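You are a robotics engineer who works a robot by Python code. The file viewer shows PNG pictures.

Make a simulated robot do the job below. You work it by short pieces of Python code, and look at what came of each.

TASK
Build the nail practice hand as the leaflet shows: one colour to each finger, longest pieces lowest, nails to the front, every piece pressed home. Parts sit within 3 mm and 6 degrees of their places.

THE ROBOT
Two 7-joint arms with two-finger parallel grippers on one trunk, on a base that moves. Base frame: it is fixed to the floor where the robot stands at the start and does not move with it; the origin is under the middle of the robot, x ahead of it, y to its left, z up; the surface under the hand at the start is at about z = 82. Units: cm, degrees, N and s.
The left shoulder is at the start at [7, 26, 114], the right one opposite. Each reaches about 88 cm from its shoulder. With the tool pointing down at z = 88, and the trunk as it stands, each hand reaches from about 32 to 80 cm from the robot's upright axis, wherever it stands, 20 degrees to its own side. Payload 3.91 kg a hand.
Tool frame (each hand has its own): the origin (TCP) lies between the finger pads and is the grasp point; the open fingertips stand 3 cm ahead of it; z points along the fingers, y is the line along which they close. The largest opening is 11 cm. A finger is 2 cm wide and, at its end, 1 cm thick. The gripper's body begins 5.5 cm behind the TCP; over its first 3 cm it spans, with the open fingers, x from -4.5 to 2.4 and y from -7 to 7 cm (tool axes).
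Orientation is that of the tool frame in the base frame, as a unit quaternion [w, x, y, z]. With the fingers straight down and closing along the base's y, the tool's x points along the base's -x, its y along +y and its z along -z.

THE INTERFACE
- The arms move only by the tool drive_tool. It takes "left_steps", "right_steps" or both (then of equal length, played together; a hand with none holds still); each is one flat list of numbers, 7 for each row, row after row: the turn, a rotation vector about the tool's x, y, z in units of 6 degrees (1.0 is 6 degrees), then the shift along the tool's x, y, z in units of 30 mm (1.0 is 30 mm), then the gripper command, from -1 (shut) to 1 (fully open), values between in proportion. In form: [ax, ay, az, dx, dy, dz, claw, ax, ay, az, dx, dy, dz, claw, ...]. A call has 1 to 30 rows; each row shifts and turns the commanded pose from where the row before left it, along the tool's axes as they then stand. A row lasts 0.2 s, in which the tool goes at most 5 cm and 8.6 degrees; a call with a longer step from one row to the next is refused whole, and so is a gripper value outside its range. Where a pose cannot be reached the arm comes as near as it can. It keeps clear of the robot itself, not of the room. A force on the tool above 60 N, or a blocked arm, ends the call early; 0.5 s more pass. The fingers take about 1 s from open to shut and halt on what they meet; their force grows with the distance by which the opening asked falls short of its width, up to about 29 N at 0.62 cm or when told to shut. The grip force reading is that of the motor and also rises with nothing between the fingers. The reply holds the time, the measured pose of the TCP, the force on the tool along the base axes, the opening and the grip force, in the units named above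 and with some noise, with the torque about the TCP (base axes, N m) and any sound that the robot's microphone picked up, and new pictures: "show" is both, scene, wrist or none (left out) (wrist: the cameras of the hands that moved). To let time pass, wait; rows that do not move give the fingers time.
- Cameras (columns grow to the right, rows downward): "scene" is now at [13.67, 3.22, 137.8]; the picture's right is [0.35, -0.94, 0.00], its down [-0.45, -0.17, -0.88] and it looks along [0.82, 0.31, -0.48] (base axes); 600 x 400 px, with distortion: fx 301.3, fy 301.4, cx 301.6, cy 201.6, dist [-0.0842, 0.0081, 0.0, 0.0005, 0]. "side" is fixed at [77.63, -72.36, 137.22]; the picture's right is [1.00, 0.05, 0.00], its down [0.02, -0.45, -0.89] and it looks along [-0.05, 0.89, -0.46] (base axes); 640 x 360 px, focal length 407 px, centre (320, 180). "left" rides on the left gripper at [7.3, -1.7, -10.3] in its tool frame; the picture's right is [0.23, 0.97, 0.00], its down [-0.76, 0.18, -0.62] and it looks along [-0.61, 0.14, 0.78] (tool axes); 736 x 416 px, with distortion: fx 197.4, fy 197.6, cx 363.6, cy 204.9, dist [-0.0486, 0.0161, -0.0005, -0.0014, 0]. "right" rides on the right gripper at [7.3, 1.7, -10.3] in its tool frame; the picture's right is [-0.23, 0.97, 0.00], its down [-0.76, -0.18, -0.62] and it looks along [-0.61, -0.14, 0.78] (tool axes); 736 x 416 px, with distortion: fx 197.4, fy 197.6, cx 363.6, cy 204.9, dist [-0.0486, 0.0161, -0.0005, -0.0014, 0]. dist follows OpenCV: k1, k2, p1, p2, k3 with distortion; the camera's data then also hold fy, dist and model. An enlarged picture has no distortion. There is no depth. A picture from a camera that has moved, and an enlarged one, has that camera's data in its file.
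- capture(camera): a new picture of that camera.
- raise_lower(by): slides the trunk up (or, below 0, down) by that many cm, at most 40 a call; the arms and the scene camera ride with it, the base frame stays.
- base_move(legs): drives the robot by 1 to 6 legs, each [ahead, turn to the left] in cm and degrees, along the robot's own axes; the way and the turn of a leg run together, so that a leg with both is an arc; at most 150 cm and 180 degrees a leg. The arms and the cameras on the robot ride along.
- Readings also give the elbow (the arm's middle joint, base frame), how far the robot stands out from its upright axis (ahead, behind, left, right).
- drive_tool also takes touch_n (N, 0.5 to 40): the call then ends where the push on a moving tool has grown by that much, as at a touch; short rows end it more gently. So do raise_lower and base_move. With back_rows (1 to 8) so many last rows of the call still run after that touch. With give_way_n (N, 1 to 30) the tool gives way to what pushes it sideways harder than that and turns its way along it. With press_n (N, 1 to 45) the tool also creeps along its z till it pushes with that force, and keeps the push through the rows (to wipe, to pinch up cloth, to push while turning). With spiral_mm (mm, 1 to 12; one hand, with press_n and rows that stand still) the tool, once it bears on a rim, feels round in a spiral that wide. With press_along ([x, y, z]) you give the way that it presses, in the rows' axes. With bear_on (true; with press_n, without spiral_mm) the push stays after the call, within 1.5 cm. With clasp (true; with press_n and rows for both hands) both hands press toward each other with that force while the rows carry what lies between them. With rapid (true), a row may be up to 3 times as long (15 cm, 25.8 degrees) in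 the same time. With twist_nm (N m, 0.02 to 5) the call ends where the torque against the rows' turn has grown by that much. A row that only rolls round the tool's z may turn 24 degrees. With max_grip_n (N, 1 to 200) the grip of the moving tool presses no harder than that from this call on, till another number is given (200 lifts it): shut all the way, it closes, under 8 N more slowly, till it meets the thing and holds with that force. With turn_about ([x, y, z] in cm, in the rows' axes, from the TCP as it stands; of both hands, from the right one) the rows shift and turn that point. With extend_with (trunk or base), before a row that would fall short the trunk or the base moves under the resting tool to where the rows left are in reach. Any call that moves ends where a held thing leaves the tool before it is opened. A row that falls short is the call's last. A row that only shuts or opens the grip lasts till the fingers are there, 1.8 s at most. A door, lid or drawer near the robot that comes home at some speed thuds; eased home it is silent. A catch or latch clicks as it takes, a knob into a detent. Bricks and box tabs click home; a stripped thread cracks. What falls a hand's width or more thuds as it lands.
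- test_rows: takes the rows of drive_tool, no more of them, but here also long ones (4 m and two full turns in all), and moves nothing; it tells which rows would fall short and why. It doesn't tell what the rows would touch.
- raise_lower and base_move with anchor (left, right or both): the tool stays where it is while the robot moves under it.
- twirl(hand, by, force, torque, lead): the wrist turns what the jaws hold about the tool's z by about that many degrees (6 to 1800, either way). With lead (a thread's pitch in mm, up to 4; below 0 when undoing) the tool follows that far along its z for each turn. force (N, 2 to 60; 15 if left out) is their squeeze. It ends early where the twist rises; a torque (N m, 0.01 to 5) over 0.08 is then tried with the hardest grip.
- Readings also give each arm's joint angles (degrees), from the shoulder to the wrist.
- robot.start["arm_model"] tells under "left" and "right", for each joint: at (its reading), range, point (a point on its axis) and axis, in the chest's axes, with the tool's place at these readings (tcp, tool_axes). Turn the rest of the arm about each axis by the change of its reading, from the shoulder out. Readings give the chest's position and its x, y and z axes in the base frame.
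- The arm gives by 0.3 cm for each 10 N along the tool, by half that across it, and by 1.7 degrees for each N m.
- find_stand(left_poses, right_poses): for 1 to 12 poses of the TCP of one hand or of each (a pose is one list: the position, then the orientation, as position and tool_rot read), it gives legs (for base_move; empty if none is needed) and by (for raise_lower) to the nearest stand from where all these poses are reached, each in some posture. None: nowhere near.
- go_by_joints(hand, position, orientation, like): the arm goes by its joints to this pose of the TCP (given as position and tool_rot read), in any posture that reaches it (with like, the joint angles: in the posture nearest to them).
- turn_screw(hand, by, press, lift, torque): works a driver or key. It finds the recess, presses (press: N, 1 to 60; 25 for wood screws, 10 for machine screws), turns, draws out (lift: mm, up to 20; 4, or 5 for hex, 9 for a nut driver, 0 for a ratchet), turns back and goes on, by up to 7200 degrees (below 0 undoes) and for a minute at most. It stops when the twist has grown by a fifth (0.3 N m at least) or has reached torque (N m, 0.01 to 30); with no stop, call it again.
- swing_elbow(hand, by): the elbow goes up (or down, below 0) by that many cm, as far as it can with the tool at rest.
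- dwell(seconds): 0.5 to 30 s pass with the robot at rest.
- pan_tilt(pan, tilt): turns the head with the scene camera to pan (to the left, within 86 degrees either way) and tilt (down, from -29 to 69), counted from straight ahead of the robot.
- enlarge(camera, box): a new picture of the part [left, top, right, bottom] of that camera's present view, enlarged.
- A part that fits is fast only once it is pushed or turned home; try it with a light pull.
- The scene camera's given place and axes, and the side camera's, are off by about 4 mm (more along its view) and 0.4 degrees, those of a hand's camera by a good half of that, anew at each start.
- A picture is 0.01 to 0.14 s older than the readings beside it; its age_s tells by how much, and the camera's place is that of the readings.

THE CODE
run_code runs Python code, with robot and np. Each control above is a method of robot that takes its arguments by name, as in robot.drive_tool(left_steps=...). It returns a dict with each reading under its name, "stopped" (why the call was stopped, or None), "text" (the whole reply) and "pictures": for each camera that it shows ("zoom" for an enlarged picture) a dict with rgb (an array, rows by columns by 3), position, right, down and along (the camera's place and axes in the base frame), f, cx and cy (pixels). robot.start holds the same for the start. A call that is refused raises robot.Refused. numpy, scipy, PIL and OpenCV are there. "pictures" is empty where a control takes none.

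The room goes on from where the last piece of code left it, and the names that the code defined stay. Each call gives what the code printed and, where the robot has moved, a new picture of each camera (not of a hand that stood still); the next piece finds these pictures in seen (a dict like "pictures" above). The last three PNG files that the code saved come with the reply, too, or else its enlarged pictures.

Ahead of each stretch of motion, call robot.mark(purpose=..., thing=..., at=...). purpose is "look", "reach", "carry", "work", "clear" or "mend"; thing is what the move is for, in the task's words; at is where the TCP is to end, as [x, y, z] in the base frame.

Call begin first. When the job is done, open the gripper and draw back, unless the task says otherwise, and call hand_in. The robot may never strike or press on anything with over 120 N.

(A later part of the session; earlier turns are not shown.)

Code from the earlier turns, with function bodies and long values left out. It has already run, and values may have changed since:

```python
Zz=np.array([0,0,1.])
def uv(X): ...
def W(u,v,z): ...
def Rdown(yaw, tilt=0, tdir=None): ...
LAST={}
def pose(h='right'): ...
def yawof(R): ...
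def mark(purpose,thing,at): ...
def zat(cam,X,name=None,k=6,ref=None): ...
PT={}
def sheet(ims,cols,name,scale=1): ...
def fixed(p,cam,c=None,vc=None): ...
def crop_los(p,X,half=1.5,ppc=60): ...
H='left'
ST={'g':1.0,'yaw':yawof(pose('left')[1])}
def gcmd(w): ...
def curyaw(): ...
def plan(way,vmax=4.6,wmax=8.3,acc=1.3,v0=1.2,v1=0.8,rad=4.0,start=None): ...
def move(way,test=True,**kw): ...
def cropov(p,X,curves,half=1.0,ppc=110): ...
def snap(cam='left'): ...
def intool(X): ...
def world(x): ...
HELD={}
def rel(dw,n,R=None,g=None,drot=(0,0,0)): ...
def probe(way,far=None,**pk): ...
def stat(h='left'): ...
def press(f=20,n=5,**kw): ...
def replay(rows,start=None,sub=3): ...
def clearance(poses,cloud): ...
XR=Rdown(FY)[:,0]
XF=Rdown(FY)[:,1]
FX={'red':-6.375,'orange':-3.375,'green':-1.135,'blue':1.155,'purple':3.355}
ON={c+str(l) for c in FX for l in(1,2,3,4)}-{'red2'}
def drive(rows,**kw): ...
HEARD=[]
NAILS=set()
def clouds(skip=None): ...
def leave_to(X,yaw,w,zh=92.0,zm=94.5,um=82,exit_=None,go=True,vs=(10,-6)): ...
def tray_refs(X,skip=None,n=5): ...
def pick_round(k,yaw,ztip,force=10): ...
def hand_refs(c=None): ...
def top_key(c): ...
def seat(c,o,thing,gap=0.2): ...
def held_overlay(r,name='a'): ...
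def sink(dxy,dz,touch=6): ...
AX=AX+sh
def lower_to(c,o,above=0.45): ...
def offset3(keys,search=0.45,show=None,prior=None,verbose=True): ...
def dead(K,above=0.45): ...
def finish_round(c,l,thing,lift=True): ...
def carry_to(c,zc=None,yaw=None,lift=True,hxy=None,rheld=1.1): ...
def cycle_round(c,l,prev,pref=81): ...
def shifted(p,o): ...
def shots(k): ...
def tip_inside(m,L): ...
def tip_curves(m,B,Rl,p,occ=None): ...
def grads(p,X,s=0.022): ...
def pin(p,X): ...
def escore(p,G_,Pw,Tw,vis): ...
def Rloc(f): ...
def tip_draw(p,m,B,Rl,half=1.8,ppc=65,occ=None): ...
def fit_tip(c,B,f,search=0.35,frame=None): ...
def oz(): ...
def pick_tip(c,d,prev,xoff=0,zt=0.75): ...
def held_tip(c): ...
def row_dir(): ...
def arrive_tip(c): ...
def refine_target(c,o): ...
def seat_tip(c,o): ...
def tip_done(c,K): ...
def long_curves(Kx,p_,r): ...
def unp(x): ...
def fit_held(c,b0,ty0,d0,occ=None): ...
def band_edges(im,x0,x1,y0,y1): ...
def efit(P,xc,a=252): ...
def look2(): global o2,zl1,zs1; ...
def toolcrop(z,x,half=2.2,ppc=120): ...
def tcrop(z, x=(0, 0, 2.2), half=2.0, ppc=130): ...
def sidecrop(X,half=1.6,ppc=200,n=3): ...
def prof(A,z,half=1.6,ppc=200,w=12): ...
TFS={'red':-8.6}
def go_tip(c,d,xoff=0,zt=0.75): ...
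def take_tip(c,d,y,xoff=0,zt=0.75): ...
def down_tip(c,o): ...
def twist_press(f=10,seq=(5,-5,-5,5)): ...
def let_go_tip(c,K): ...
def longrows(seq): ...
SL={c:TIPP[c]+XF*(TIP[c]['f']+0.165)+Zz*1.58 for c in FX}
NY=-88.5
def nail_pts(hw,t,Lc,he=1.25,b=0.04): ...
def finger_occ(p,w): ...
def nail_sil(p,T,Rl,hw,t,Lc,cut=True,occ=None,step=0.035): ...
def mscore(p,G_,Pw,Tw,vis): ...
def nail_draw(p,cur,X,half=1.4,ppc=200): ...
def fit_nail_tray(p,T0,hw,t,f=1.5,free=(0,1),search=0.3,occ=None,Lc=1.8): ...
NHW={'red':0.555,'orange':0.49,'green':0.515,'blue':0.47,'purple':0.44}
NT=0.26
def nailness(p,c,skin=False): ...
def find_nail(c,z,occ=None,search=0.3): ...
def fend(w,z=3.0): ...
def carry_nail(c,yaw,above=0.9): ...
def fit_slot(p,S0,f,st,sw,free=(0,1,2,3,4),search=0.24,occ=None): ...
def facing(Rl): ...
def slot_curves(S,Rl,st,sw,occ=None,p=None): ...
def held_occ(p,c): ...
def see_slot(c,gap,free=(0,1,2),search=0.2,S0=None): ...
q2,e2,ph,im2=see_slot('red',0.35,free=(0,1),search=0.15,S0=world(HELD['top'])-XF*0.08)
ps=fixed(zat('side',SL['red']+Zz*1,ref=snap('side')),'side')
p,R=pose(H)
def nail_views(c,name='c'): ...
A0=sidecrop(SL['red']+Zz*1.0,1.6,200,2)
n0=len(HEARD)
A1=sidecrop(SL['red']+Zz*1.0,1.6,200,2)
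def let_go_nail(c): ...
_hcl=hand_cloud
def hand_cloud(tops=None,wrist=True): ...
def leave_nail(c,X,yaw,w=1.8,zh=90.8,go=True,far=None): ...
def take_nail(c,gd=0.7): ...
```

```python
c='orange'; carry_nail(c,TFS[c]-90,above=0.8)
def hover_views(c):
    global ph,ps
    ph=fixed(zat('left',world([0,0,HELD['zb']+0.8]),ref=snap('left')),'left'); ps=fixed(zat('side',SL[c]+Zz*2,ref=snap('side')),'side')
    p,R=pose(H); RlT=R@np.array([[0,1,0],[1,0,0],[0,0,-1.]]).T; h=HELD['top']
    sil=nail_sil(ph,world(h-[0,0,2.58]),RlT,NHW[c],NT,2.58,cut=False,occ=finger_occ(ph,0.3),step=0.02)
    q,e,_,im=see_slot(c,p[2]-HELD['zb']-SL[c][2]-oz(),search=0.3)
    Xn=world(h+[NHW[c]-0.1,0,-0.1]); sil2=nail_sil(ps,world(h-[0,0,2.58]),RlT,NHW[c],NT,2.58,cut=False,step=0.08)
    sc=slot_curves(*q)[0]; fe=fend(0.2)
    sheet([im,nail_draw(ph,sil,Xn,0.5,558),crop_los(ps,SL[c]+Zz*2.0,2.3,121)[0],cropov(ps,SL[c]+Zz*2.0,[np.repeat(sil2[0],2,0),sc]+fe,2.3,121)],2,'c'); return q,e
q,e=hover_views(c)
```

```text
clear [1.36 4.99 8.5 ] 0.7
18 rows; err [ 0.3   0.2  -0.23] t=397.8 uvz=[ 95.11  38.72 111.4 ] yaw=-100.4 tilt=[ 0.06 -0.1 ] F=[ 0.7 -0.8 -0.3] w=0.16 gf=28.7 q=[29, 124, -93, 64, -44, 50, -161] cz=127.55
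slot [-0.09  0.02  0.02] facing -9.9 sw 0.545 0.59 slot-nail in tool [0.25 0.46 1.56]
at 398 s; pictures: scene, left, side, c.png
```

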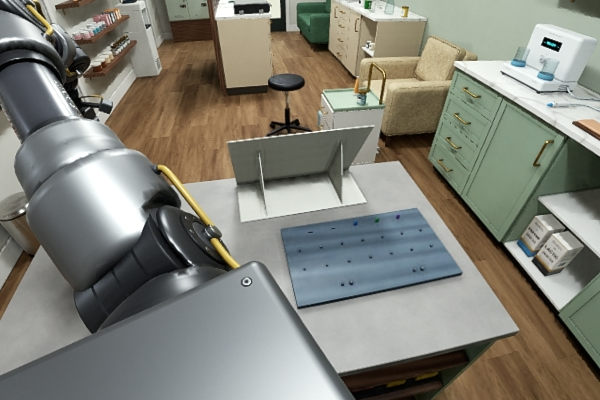

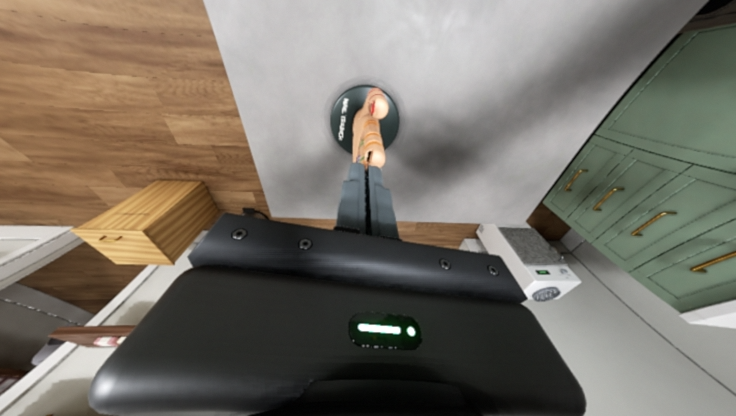

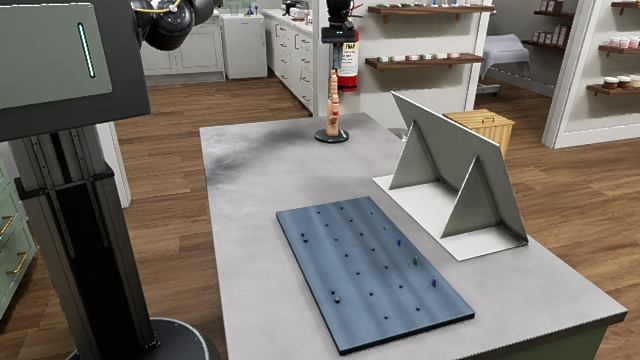

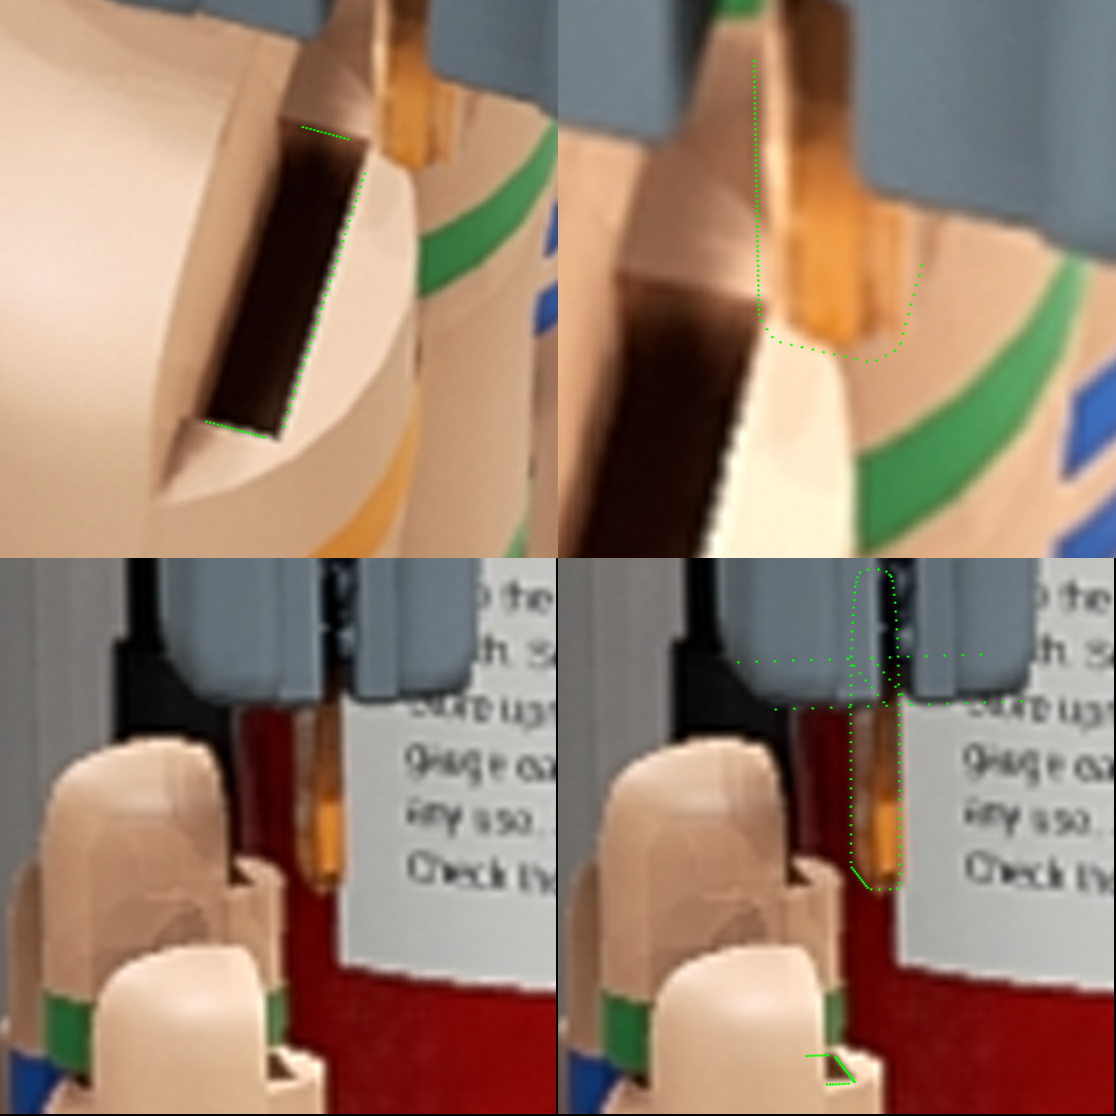

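```python
def near_slot(c,q,e,front=0.08):
    p,R=pose(H); dy=float(np.clip(facing(q[1])-(yawof(R)+90),-1.5,1.5)); dz=e[2]-0.35; TFS[c]=facing(q[1])
    d=R@np.r_[e[:2],0]+XF*front; fr=[0.15,0.5,0.35] if dz<2.2 else [0.12,0.33,0.35,0.2]; rows=[]
    for i,f in enumerate(fr): rows+=rel((d if i==0 else 0*d)-Zz*dz*f,1,R,drot=Zz*dy*(i==0))
    drive(rows); stat(H)
    q2,e2,ph,im2=see_slot(c,0.35,free=(0,1),search=0.18,S0=world(HELD['top'])-XF*front)
    ps=fixed(zat('side',SL[c]+Zz*1,ref=snap('side')),'side')
    sheet([im2,crop_los(ps,SL[c]+Zz*0.9,1.55,180)[0]],2,'c'); return e2
HELD.update(zb=4.70,top=np.array([0.005,0.025,4.70])); e=intool(q[0])-HELD['top']; print(e)
e2=near_slot(c,q,e)
```

```text
[0.27 0.47 1.51]
t=399.0 uvz=[ 94.63  38.45 110.42] yaw=-100.0 tilt=[0. 0.] F=[-0.3  0.4  0.3] w=0.16 gf=29.2 q=[29, 124, -95, 67, -38, 49, -156] cz=127.72
slot [-0.1  -0.05  0.2 ] facing -9.9 sw 0.545 0.57 slot-nail in tool [-0.01  0.04  0.35]
at 399 s; pictures: scene, left, side, c.png
```

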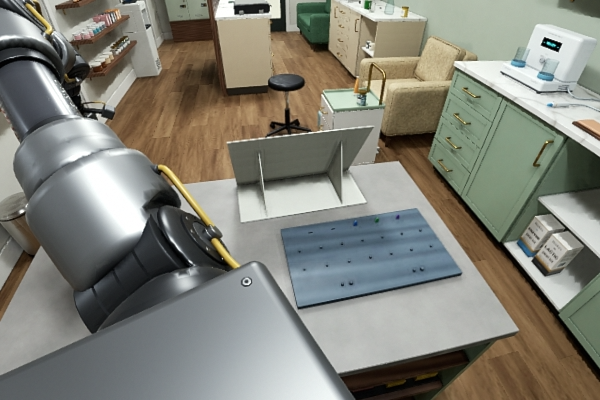

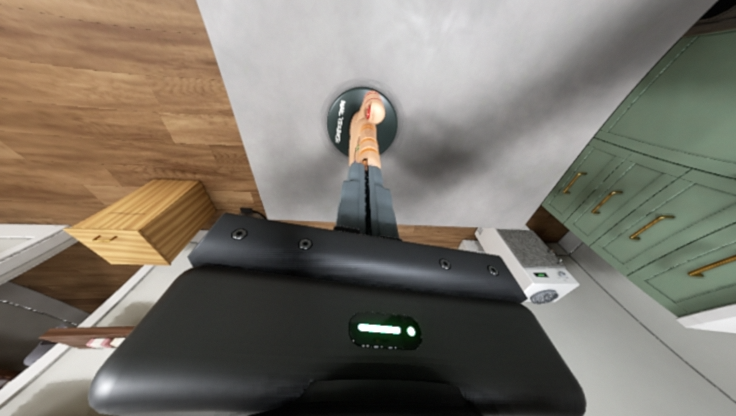

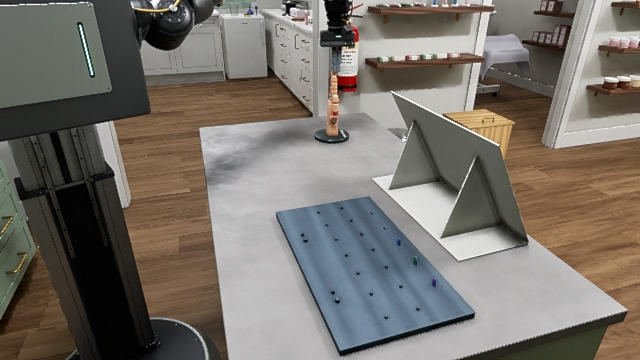

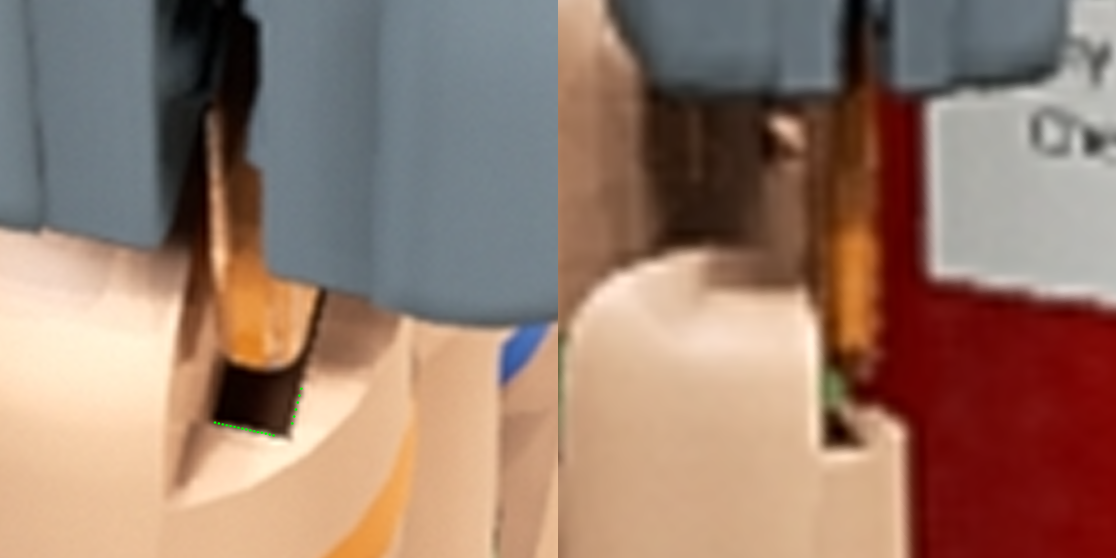

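```python
def slide_nail(c,ex,ey,gap):
    p,R=pose(H); n0=len(HEARD); dz=gap+0.55; mark('work',f'{c} nail',p-Zz*dz)
    r=drive(rel(R@np.array([ex,ey,0])-Zz*0.08,1)+rel(-Zz*(dz-0.08)/2,1)*2,touch_n=3); stat(H); mv=uv(pose(H)[0]-p); print('moved',mv,HEARD[n0:])
    if len(HEARD)==n0 and not (r['stopped'] and -mv[2]<gap+0.3): press(3,2); print(HEARD[n0:])
    nail_views(c); return len(HEARD)>n0
ok=slide_nail(c,-0.04,0.07,0.41)
```

```text
>> ['heard: snap']
t=400.4 uvz=[ 94.51  38.61 109.45] yaw=-100.0 tilt=[-0.1  -0.06] F=[ 0.9  0.2 -0.4] w=0.16 gf=29.2 q=[30, 124, -96, 68, -38, 48, -156] cz=127.71 STOP=stopped in row 3 (left hand): the force on the tool changed by as much as was asked; the commanded pose now lies on the row's line, as far along as the tool got
moved [-0.11  0.16 -0.97] [(400.4, 'heard: snap')]
at 400 s; pictures: scene, left, side, c.png
```

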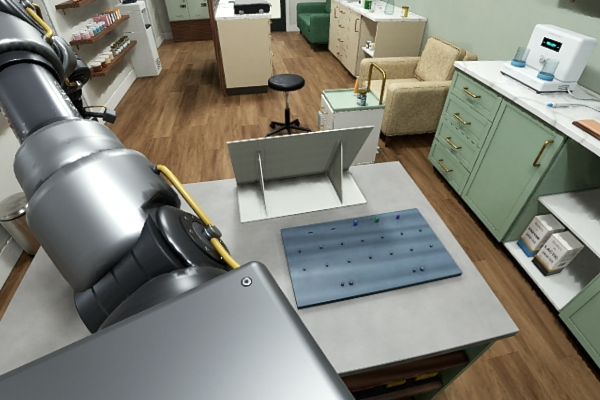

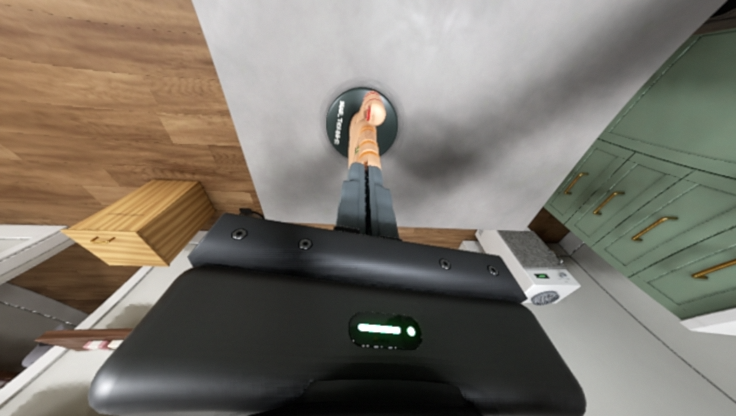

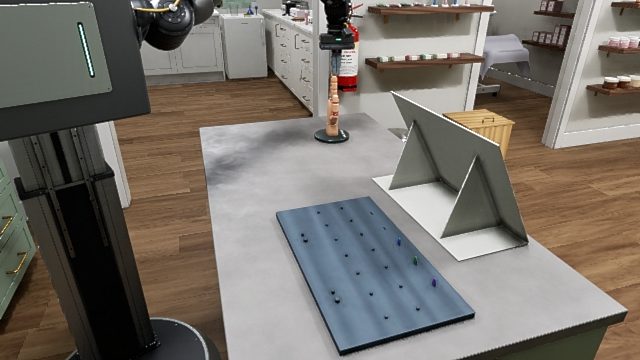

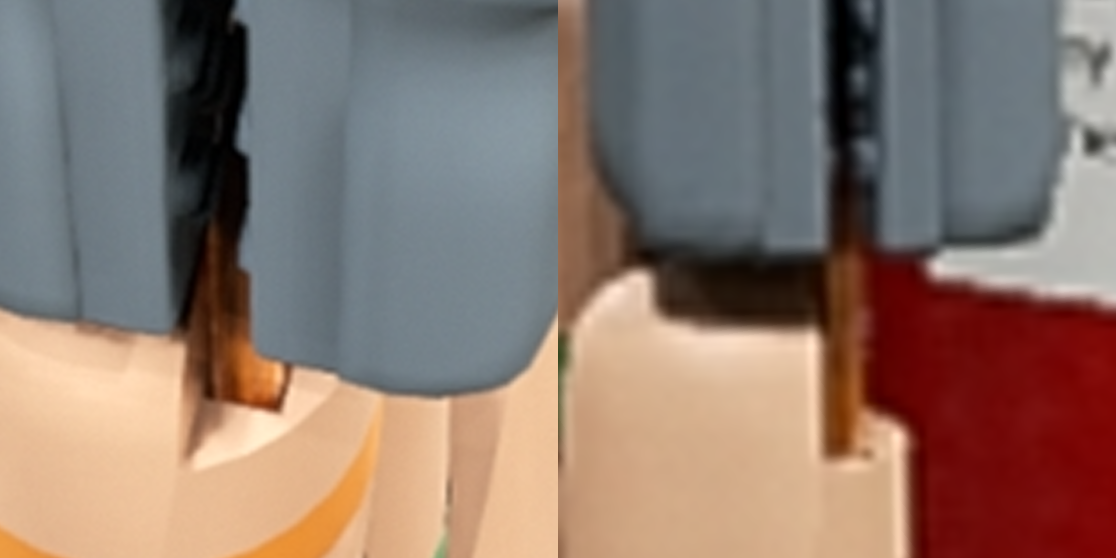

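```python
def let_go_nail(c):
    p,R=pose(H); F=LAST['left_ft_force'][2]; mark('clear',f'{c} nail',p+Zz*3); drive(rel(Zz*(0.25 if F>2.2 else 0),1,g=gcmd(1.8))); stat(H); NAILS.add(c); ST['yaw']=yawof(pose(H)[1])
let_go_nail('orange')
for k in ('green4','blue4','purple4'):
    for y in (NY,91.5):
        try: print(k,y); leave_nail('orange',PT[k],y,go=False)
        except Exception as e: print(e)
```

```text
t=400.9 uvz=[ 94.55  38.55 109.61] yaw=-100.1 tilt=[-0.1  -0.06] F=[ 0.   0.3 -0.3] w=1.85 gf=0.0 q=[30, 124, -96, 67, -38, 48, -156] cz=127.72
green4 -88.5
clear [0.51 6.85 9.95] 20
green4 91.5
clear [0.5  6.13 4.24] 27
blue4 -88.5
clear [0.49 6.83 9.91] 19
blue4 91.5
clear [0.5  6.16 4.68] 27
purple4 -88.5
no 94.5 82 left hand would fall short: row 21, 22, 23 (row 21: joint 3 at its end (1 is at the shoulder); short by 2.6 cm and 0.0 degrees; th [0.5  6.88 9.99]
no 93 82 left hand would fall short: row 21, 22, 23 (row 21: joint 3 at its end (1 is at the shoulder); short by 2.6 cm and 0.0 degrees; th [0.5  6.78 9.75]
no 93 86 left hand would fall short: row 21, 22, 23 (row 21: joint 3 at its end (1 is at the shoulder); short by 2.7 cm and 1.0 degrees; th [0.49 3.74 7.16]
no 92 86 left hand would fall short: row 21, 22, 23 (row 21: joint 3 at its end (1 is at the shoulder); short by 2.7 cm and 1.0 degrees; th [0.49 3.73 7.09]
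no 92 78 left hand would fall short: row 21, 22, 23 (row 21: joint 3 at its end (1 is at the shoulder); short by 2.5 cm and 0.0 degrees; th [ 0.51  7.31 11.65]
no path
purple4 91.5
no 94.5 82 left hand would fall short: row 26, 27, 28 (row 26: joint 3 at its end (1 is at the shoulder); short by 2.7 cm and 6.0 degrees; th [0.5  6.15 4.21]
no 93 82 left hand would fall short: row 26, 27, 28 (row 26: joint 3 at its end (1 is at the shoulder); short by 2.6 cm and 6.0 degrees; th [0.5  6.15 4.19]
no 93 86 left hand would fall short: row 26, 27, 28 (row 26: joint 3 at its end (1 is at the shoulder); short by 2.8 cm and 6.0 degrees; th [0.5  5.15 0.8 ]
no 92 86 left hand would fall short: row 26, 27, 28 (row 26: joint 3 at its end (1 is at the shoulder); short by 2.8 cm and 6.0 degrees; th [0.5  5.21 0.78]
no 92 78 left hand would fall short: row 26, 27, 28 (row 26: joint 3 at its end (1 is at the shoulder); short by 2.5 cm and 6.0 degrees; th [0.5  6.75 7.45]
no path
at 401 s; pictures: scene, left, side
```

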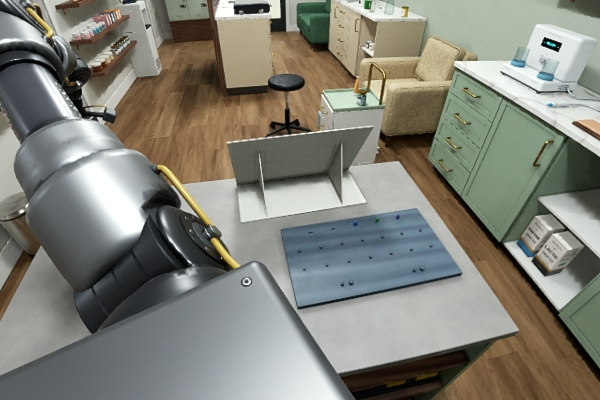

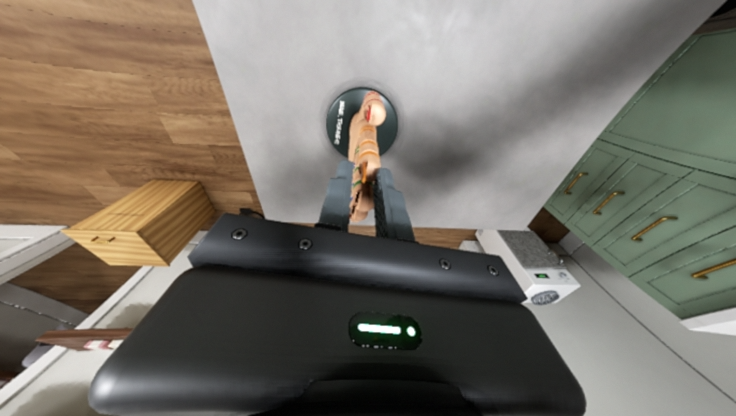

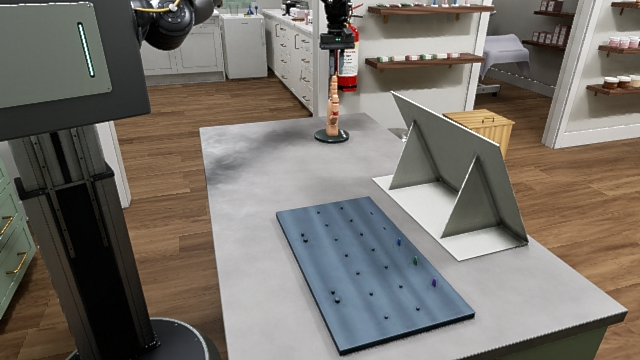

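```python
c='green'; mark('reach','green nail',np.r_[PT['green4'][:2],87.5]); leave_nail('orange',PT['green4'],NY); take_nail('green',0.55); print(HELD['top'])
```

```text
clear [0.51 6.85 9.95] 20
20 rows; err [ 0.36 -0.15  0.15] t=405.6 uvz=[ 86.98 -35.72  90.95] yaw=-88.6 tilt=[ 0.11 -0.35] F=[-0.1  0.5 -0.6] w=1.85 gf=0.1 q=[83, 27, -119, 22, -71, 27, -110] cz=127.76
nail [ 0.08 -0.38  0.01] 0.46
3 rows; err [-0.09  0.09 -0.15] t=406.7 uvz=[ 86.6  -35.86  87.46] yaw=-88.0 tilt=[0.21 0.29] F=[ 0.5 -0.1 -0.4] w=1.85 gf=0.1 q=[80, 24, -129, 18, -63, 36, -103] cz=127.72
nail in tool [ 0.   -0.13  2.45] 0.43
t=408.0 uvz=[ 86.62 -35.95  87.54] yaw=-88.0 tilt=[0.19 0.13] F=[ 0.3  0.1 -0.2] w=0.13 gf=29.3 q=[80, 24, -131, 18, -62, 37, -102] cz=127.72
[0.   0.04 5.03]
at 408 s; pictures: scene, left, side, a.png
```

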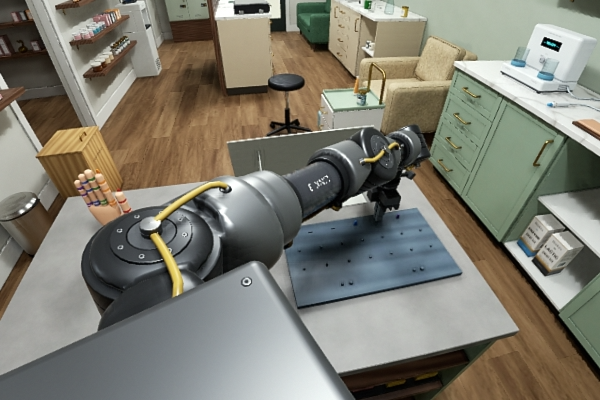

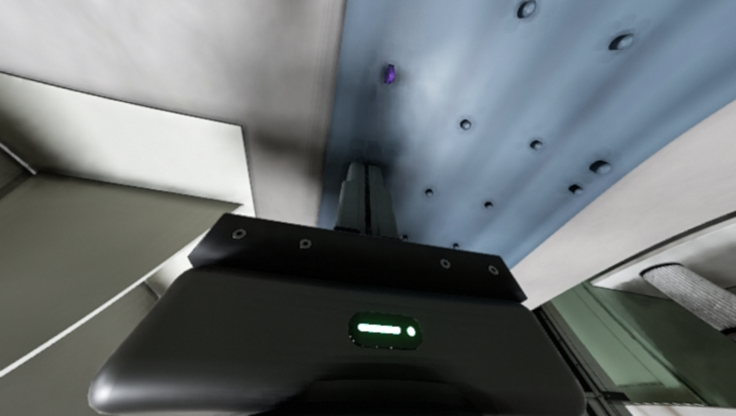

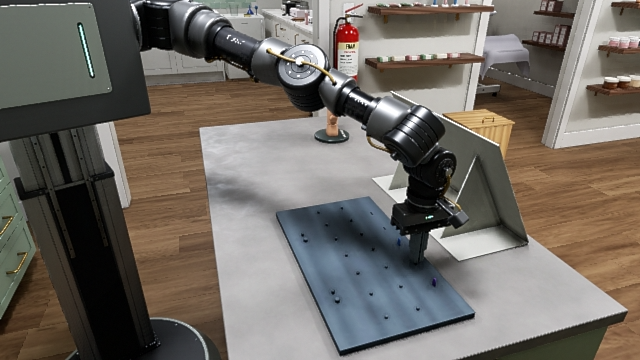

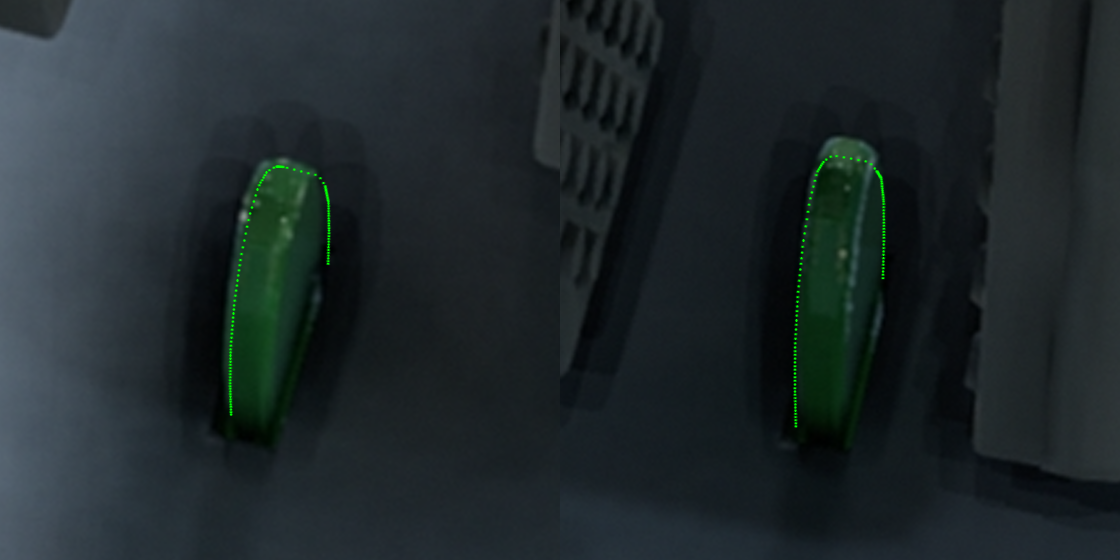

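```python
HELD['top'][0]=-0.1; carry_nail(c,TFS[c]-90,above=0.8); q,e=hover_views(c)
```

```text
clear [2.73 5.02 8.81] 0.7
22 rows; err [0.42 0.11 0.12] t=412.8 uvz=[ 95.57  40.69 113.42] yaw=-99.3 tilt=[-0.51 -0.03] F=[0.4 0.  0.3] w=0.13 gf=29.3 q=[26, 122, -96, 57, -41, 58, -161] cz=127.73
slot [-0.17  0.15  0.01] facing -8.2 sw 0.572 0.64 slot-nail in tool [0.04 0.62 2.1 ]
at 413 s; pictures: scene, left, side, c.png
```

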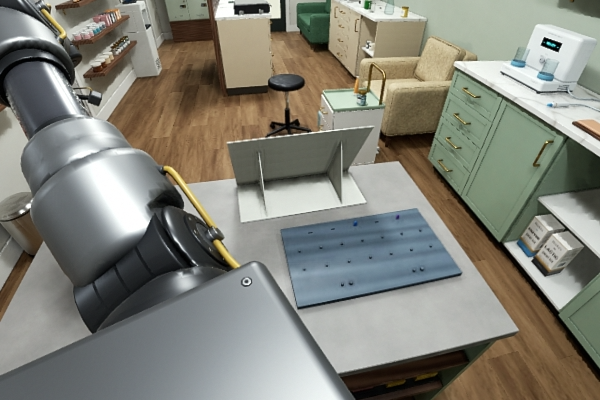

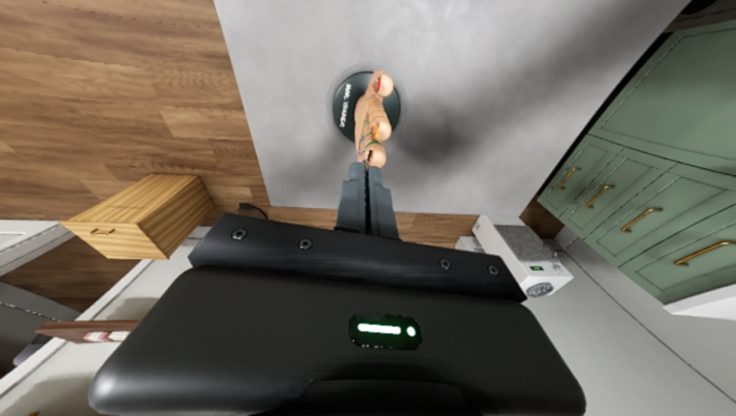

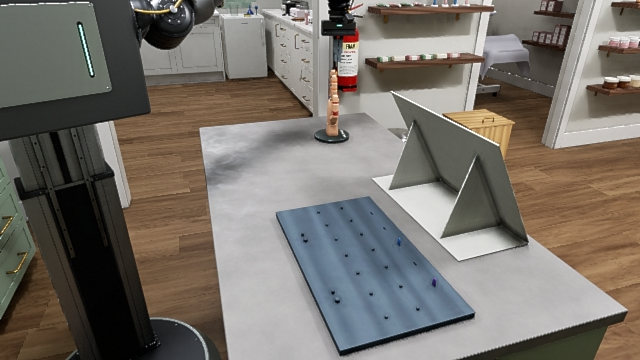

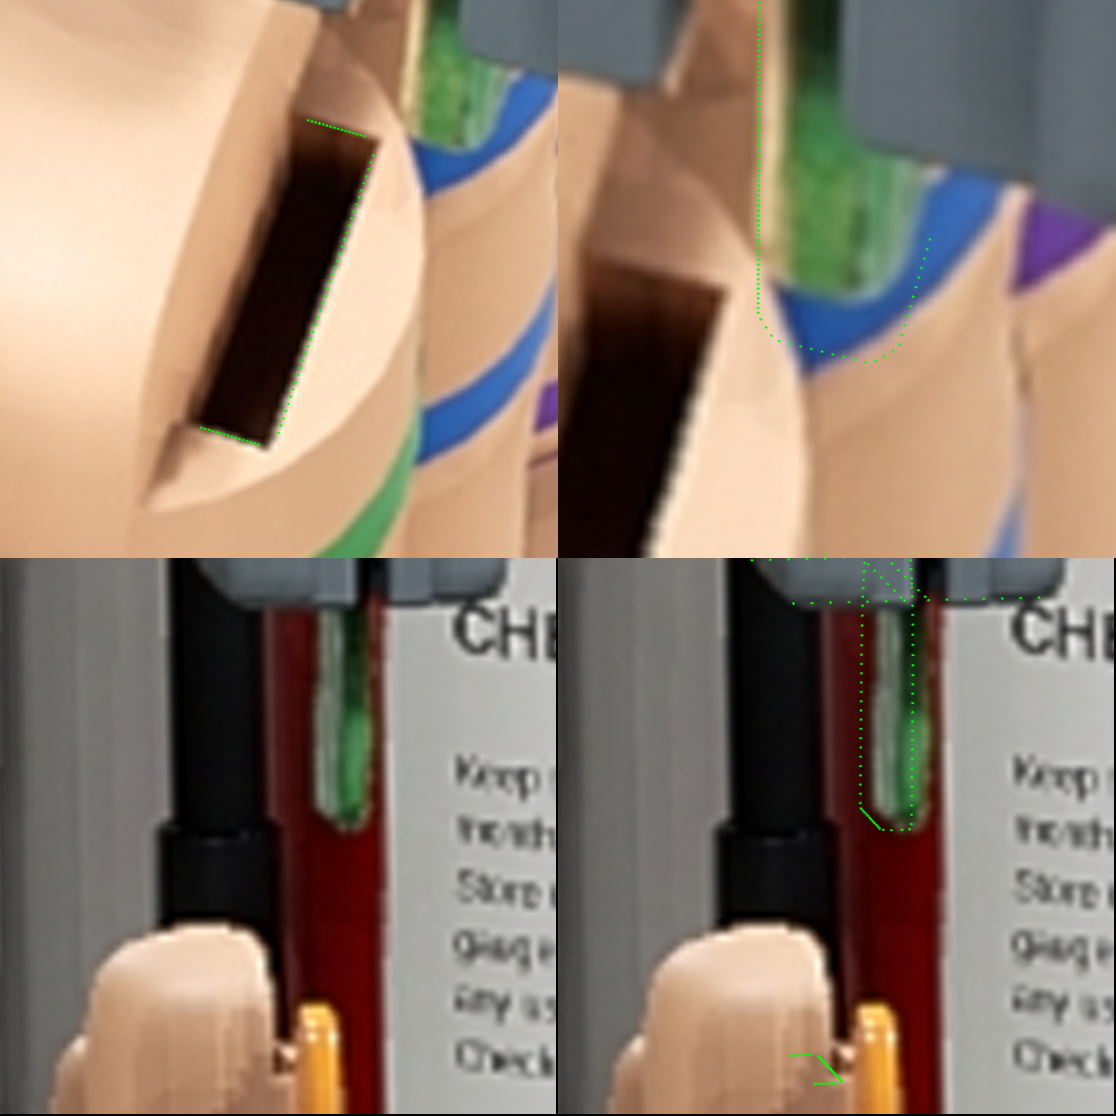

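```python
HELD.update(zb=5.04,top=np.array([-0.18,0.035,5.04])); e=intool(q[0])-HELD['top']; print(e)
e2=near_slot(c,q,e,front=0.1)
```

```text
[0.12 0.62 2.09]
t=414.0 uvz=[ 95.18  40.56 111.51] yaw=-98.3 tilt=[-0.41  0.02] F=[-0.8 -0.2 -0.2] w=0.13 gf=28.4 q=[27, 123, -98, 61, -37, 54, -156] cz=127.73
slot [-0.04  0.18 -0.17] facing -8.2 sw 0.572 0.59 slot-nail in tool [-0.12  0.16  0.35]
at 414 s; pictures: scene, left, side, c.png
```

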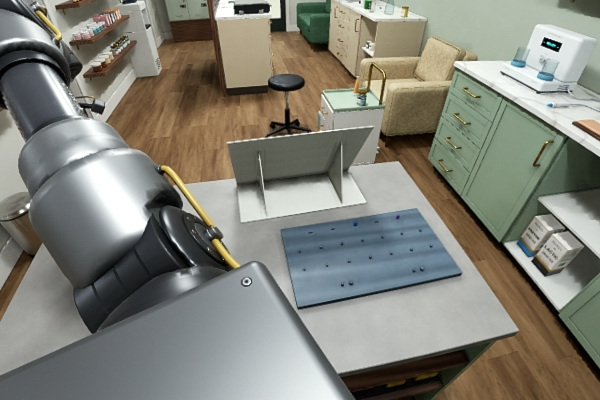

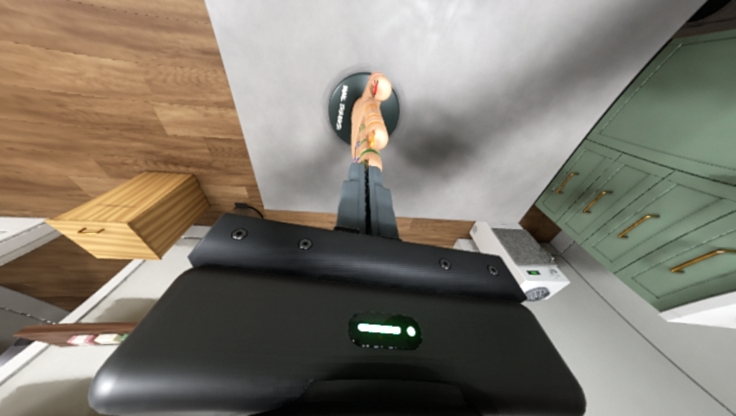

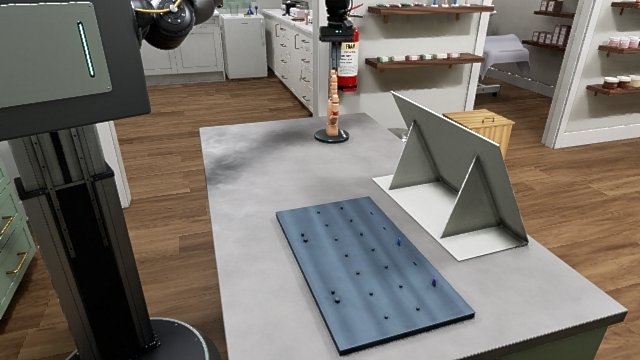

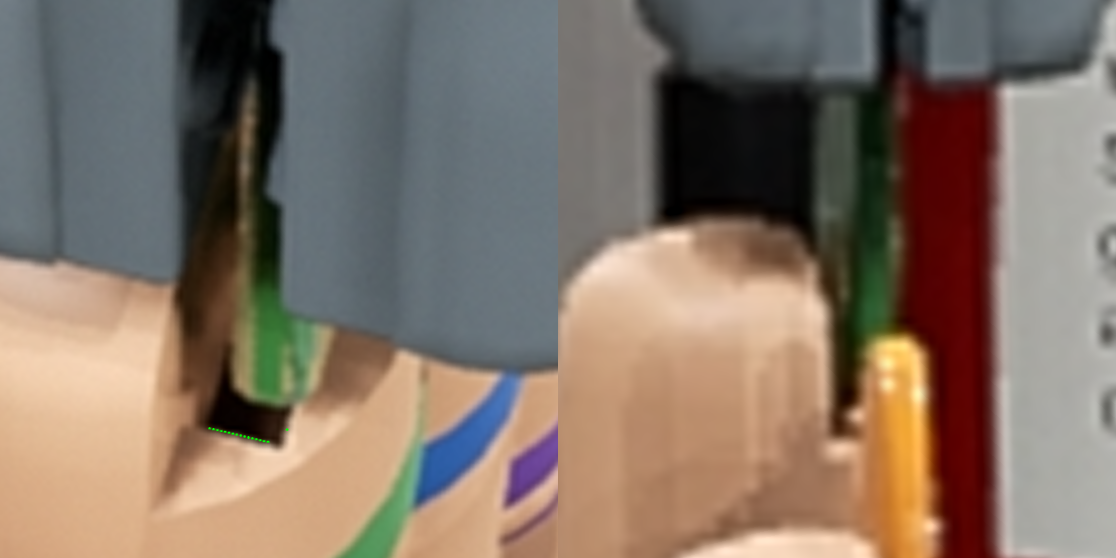

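```python
q2,e2,ph,im2=see_slot(c,0.10,free=(0,1),search=0.18,S0=world(HELD['top'])-XF*0.1)
assert abs(e2[0])<0.08 and 0.05<e2[1]<0.2
def slide_nail(c,ex,ey,gap):
    p,R=pose(H); n0=len(HEARD); dz=gap+0.55; mark('work',f'{c} nail',p-Zz*dz); z0=0.08 if gap>0.25 else 0
    r=drive(rel(R@np.array([ex,ey,0])-Zz*z0,1)+rel(-Zz*(dz-z0)*0.4,1)+rel(-Zz*(dz-z0)*0.6,1),touch_n=3); stat(H); mv=uv(pose(H)[0]-p); print('moved',mv,HEARD[n0:])
    if len(HEARD)==n0 and not (r['stopped'] and -mv[2]<gap+0.3): press(3,2); print(HEARD[n0:])
    nail_views(c); return len(HEARD)>n0
ok=slide_nail(c,e2[0],e2[1]+0.035,0.10)
```

```text
slot [-0.03  0.06  0.08] facing -8.2 sw 0.572 0.58 slot-nail in tool [-0.    0.13  0.1 ]
t=415.0 uvz=[ 95.02  40.67 110.83] yaw=-98.3 tilt=[-0.41  0.02] F=[-0.9  0.7  0.6] w=0.13 gf=28.9 q=[28, 123, -99, 62, -37, 54, -156] cz=127.73
moved [-0.16  0.11 -0.68] []
  >> ['heard: snap']
t=415.6 uvz=[ 94.99  40.67 110.86] yaw=-98.3 tilt=[-0.31  0.08] F=[ 1.3 -0.   4.4] w=0.13 gf=29.3 q=[28, 123, -99, 62, -37, 53, -156] cz=127.74
[(415.6, 'heard: snap')]
at 416 s; pictures: scene, left, side, c.png
```

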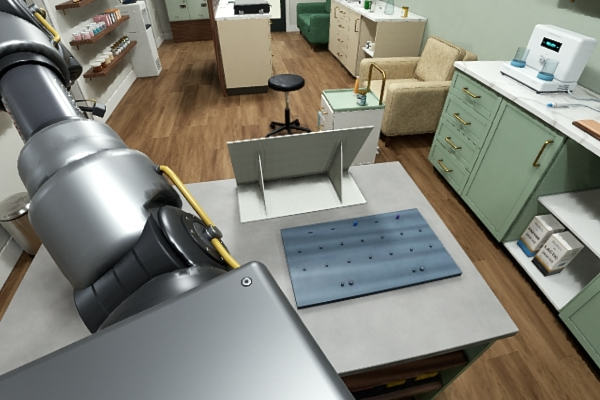

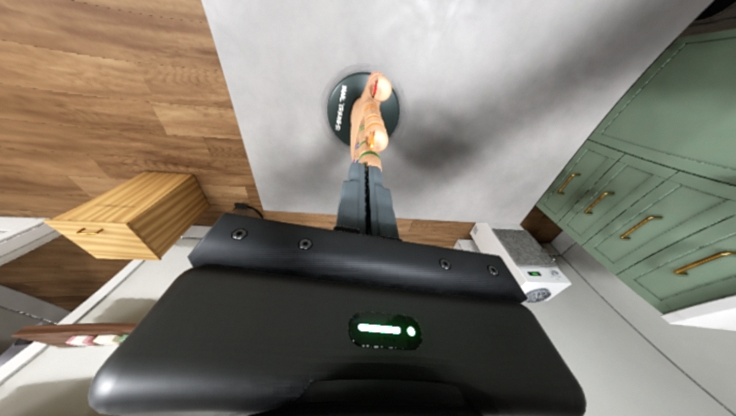

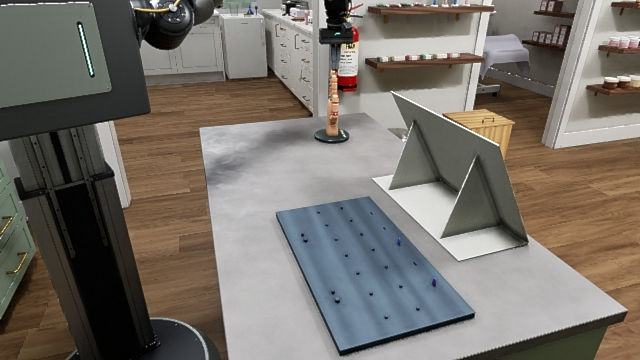

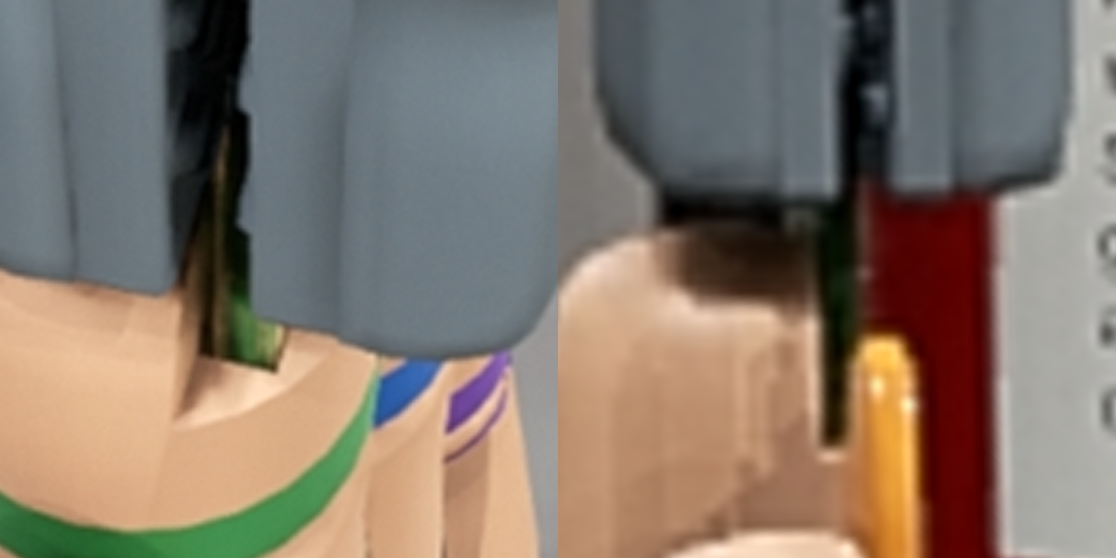

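```python
def take_nail(c,gd=0.7,xo=0.0):
    T,s,im1=find_nail(c,oz(),search=0.45); print('nail',uv(T-PT[c+'4']),round(s,2)); assert s>0.35
    move([(T+Zz*(3-gd)-Rdown(NY)[:,0]*xo,NY,None)],v1=0.5)
    T2,s,im2=find_nail(c,oz(),occ=finger_occ(snap('left')['left'],1.76),search=0.45); t=intool(T2); print('nail in tool',t,round(s,2)); sheet([im1,im2],2,'a')
    assert s>0.3 and abs(t[1])<0.25 and abs(t[0]-xo)<0.25
    drive([0,0,0,0,float(t[1]-0.02)/3 if abs(t[1])>0.06 else 0,0,-1.],max_grip_n=25); stat(H); ON.discard(c+'4')
    HELD.update(zb=t[2]+2.58,top=np.array([t[0],0.035,t[2]+2.58])); print(HELD['top'])
let_go_nail('green'); c='blue'
mark('reach','blue nail',np.r_[PT['blue4'][:2],87.45]); leave_nail('green',PT['blue4'],NY); take_nail('blue',0.6,0.15)
```

```text
t=416.5 uvz=[ 94.78  40.55 110.94] yaw=-98.3 tilt=[-0.31  0.08] F=[-0.9  0.1  0.4] w=1.87 gf=0.1 q=[28, 123, -99, 62, -37, 53, -156] cz=127.73
clear [ 0.65  6.91 10.01] 19
19 rows; err [ 0.28 -0.04  0.23] t=421.1 uvz=[ 86.7  -28.67  91.03] yaw=-88.6 tilt=[0.03 0.16] F=[-0.4 -0.   0.1] w=1.87 gf=0.2 q=[84, 48, -103, 56, -74, 6, -100] cz=127.54
nail [ 0.03 -0.18 -0.11] 0.45
3 rows; err [ 0.02 -0.07 -0.06] t=422.2 uvz=[ 86.47 -28.73  87.35] yaw=-88.0 tilt=[-0.03 -0.16] F=[-0.3 -0.2  0.1] w=1.87 gf=0.1 q=[80, 47, -103, 54, -69, 6, -101] cz=127.54
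nail in tool [ 0.15 -0.    2.27] 0.49
t=423.0 uvz=[ 86.44 -28.75  87.32] yaw=-88.0 tilt=[-0.03 -0.16] F=[ 1.8 -0.7 -0.5] w=0.16 gf=29.0 q=[80, 47, -103, 54, -69, 6, -100] cz=127.54
[0.15 0.04 4.85]
at 423 s; pictures: scene, left, side, a.png
```

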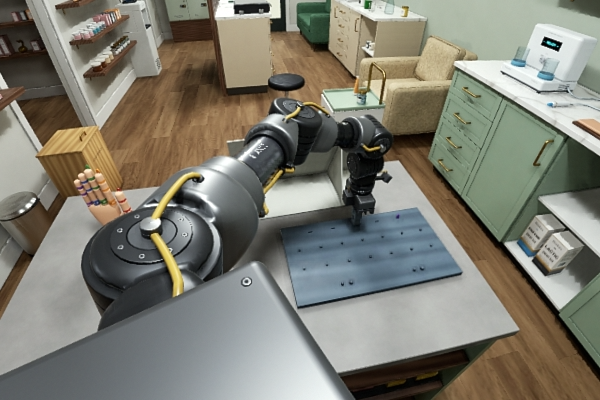

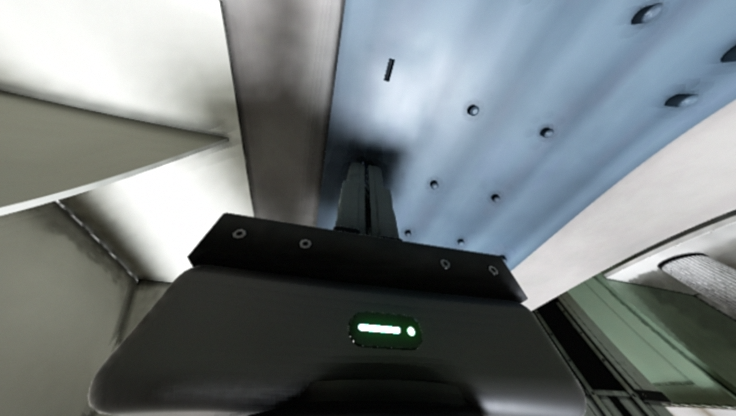

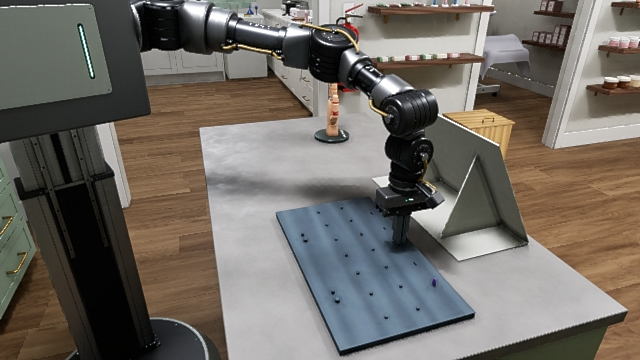

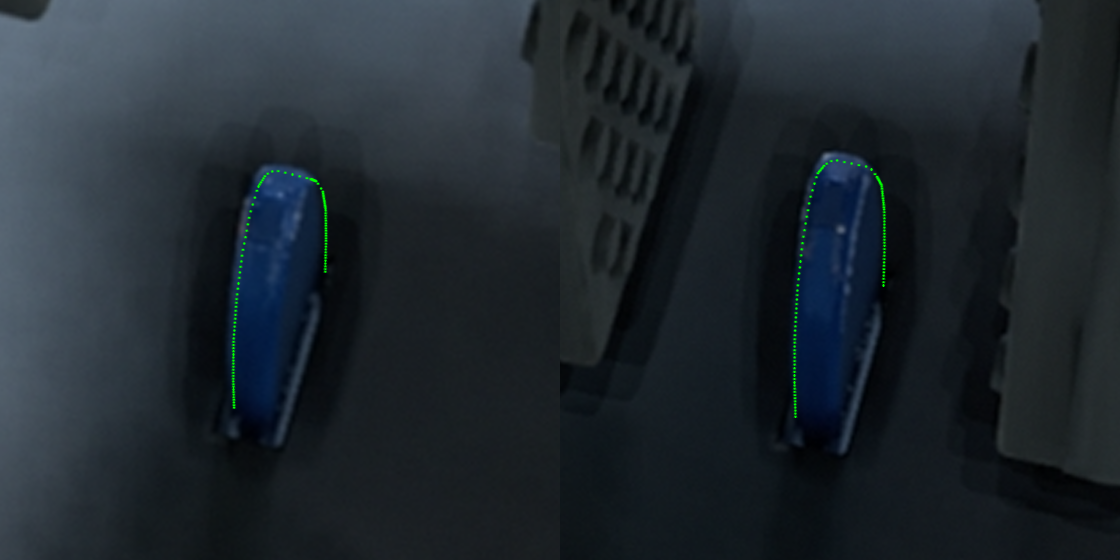

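```python
HELD['top'][0]=0.11; carry_nail(c,TFS[c]-90,above=1.0)
def hover_views(c):
    global ph,ps
    ph=fixed(zat('left',world([0,0,HELD['zb']+0.8]),ref=snap('left')),'left'); ps=fixed(zat('side',world([0,0,3]),ref=snap('side')),'side')
    p,R=pose(H); RlT=R@np.array([[0,1,0],[1,0,0],[0,0,-1.]]).T; h=HELD['top']
    sil=nail_sil(ph,world(h-[0,0,2.58]),RlT,NHW[c],NT,2.58,cut=False,occ=finger_occ(ph,0.3),step=0.02)
    q,e,_,im=see_slot(c,p[2]-HELD['zb']-SL[c][2]-oz(),search=0.3)
    Xn=world(h+[NHW[c]-0.1,0,-0.1]); sil2=nail_sil(ps,world(h-[0,0,2.58]),RlT,NHW[c],NT,2.58,cut=False,step=0.08); Xs=world([0,0,4.6])
    sheet([im,nail_draw(ph,sil,Xn,0.5,558),crop_los(ps,Xs,2.3,121)[0],cropov(ps,Xs,[np.repeat(sil2[0],2,0)]+fend(0.2),2.3,121)],2,'c'); return q,e
q,e=hover_views(c)
def body_shot(X): return sidecrop(X,3.0,60,2)
XB=world([2.4,1.5,-5.0]); BS=body_shot(XB); sheet([BS.astype(np.uint8)],1,'b')
```

```text
clear [2.97 5.   8.9 ] 1.16
21 rows; err [0.37 0.06 0.1 ] t=427.6 uvz=[ 95.86  43.14 114.4 ] yaw=-100.2 tilt=[-0.26 -0.01] F=[-0.4  0.6 -0.2] w=0.16 gf=29.1 q=[25, 122, -103, 53, -32, 63, -158] cz=128.0
slot [-0.06  0.07  0.09] facing -10.1 sw 0.514 0.61 slot-nail in tool [0.06 0.48 4.07]
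at 428 s; pictures: scene, left, side, c.png, b.png
```

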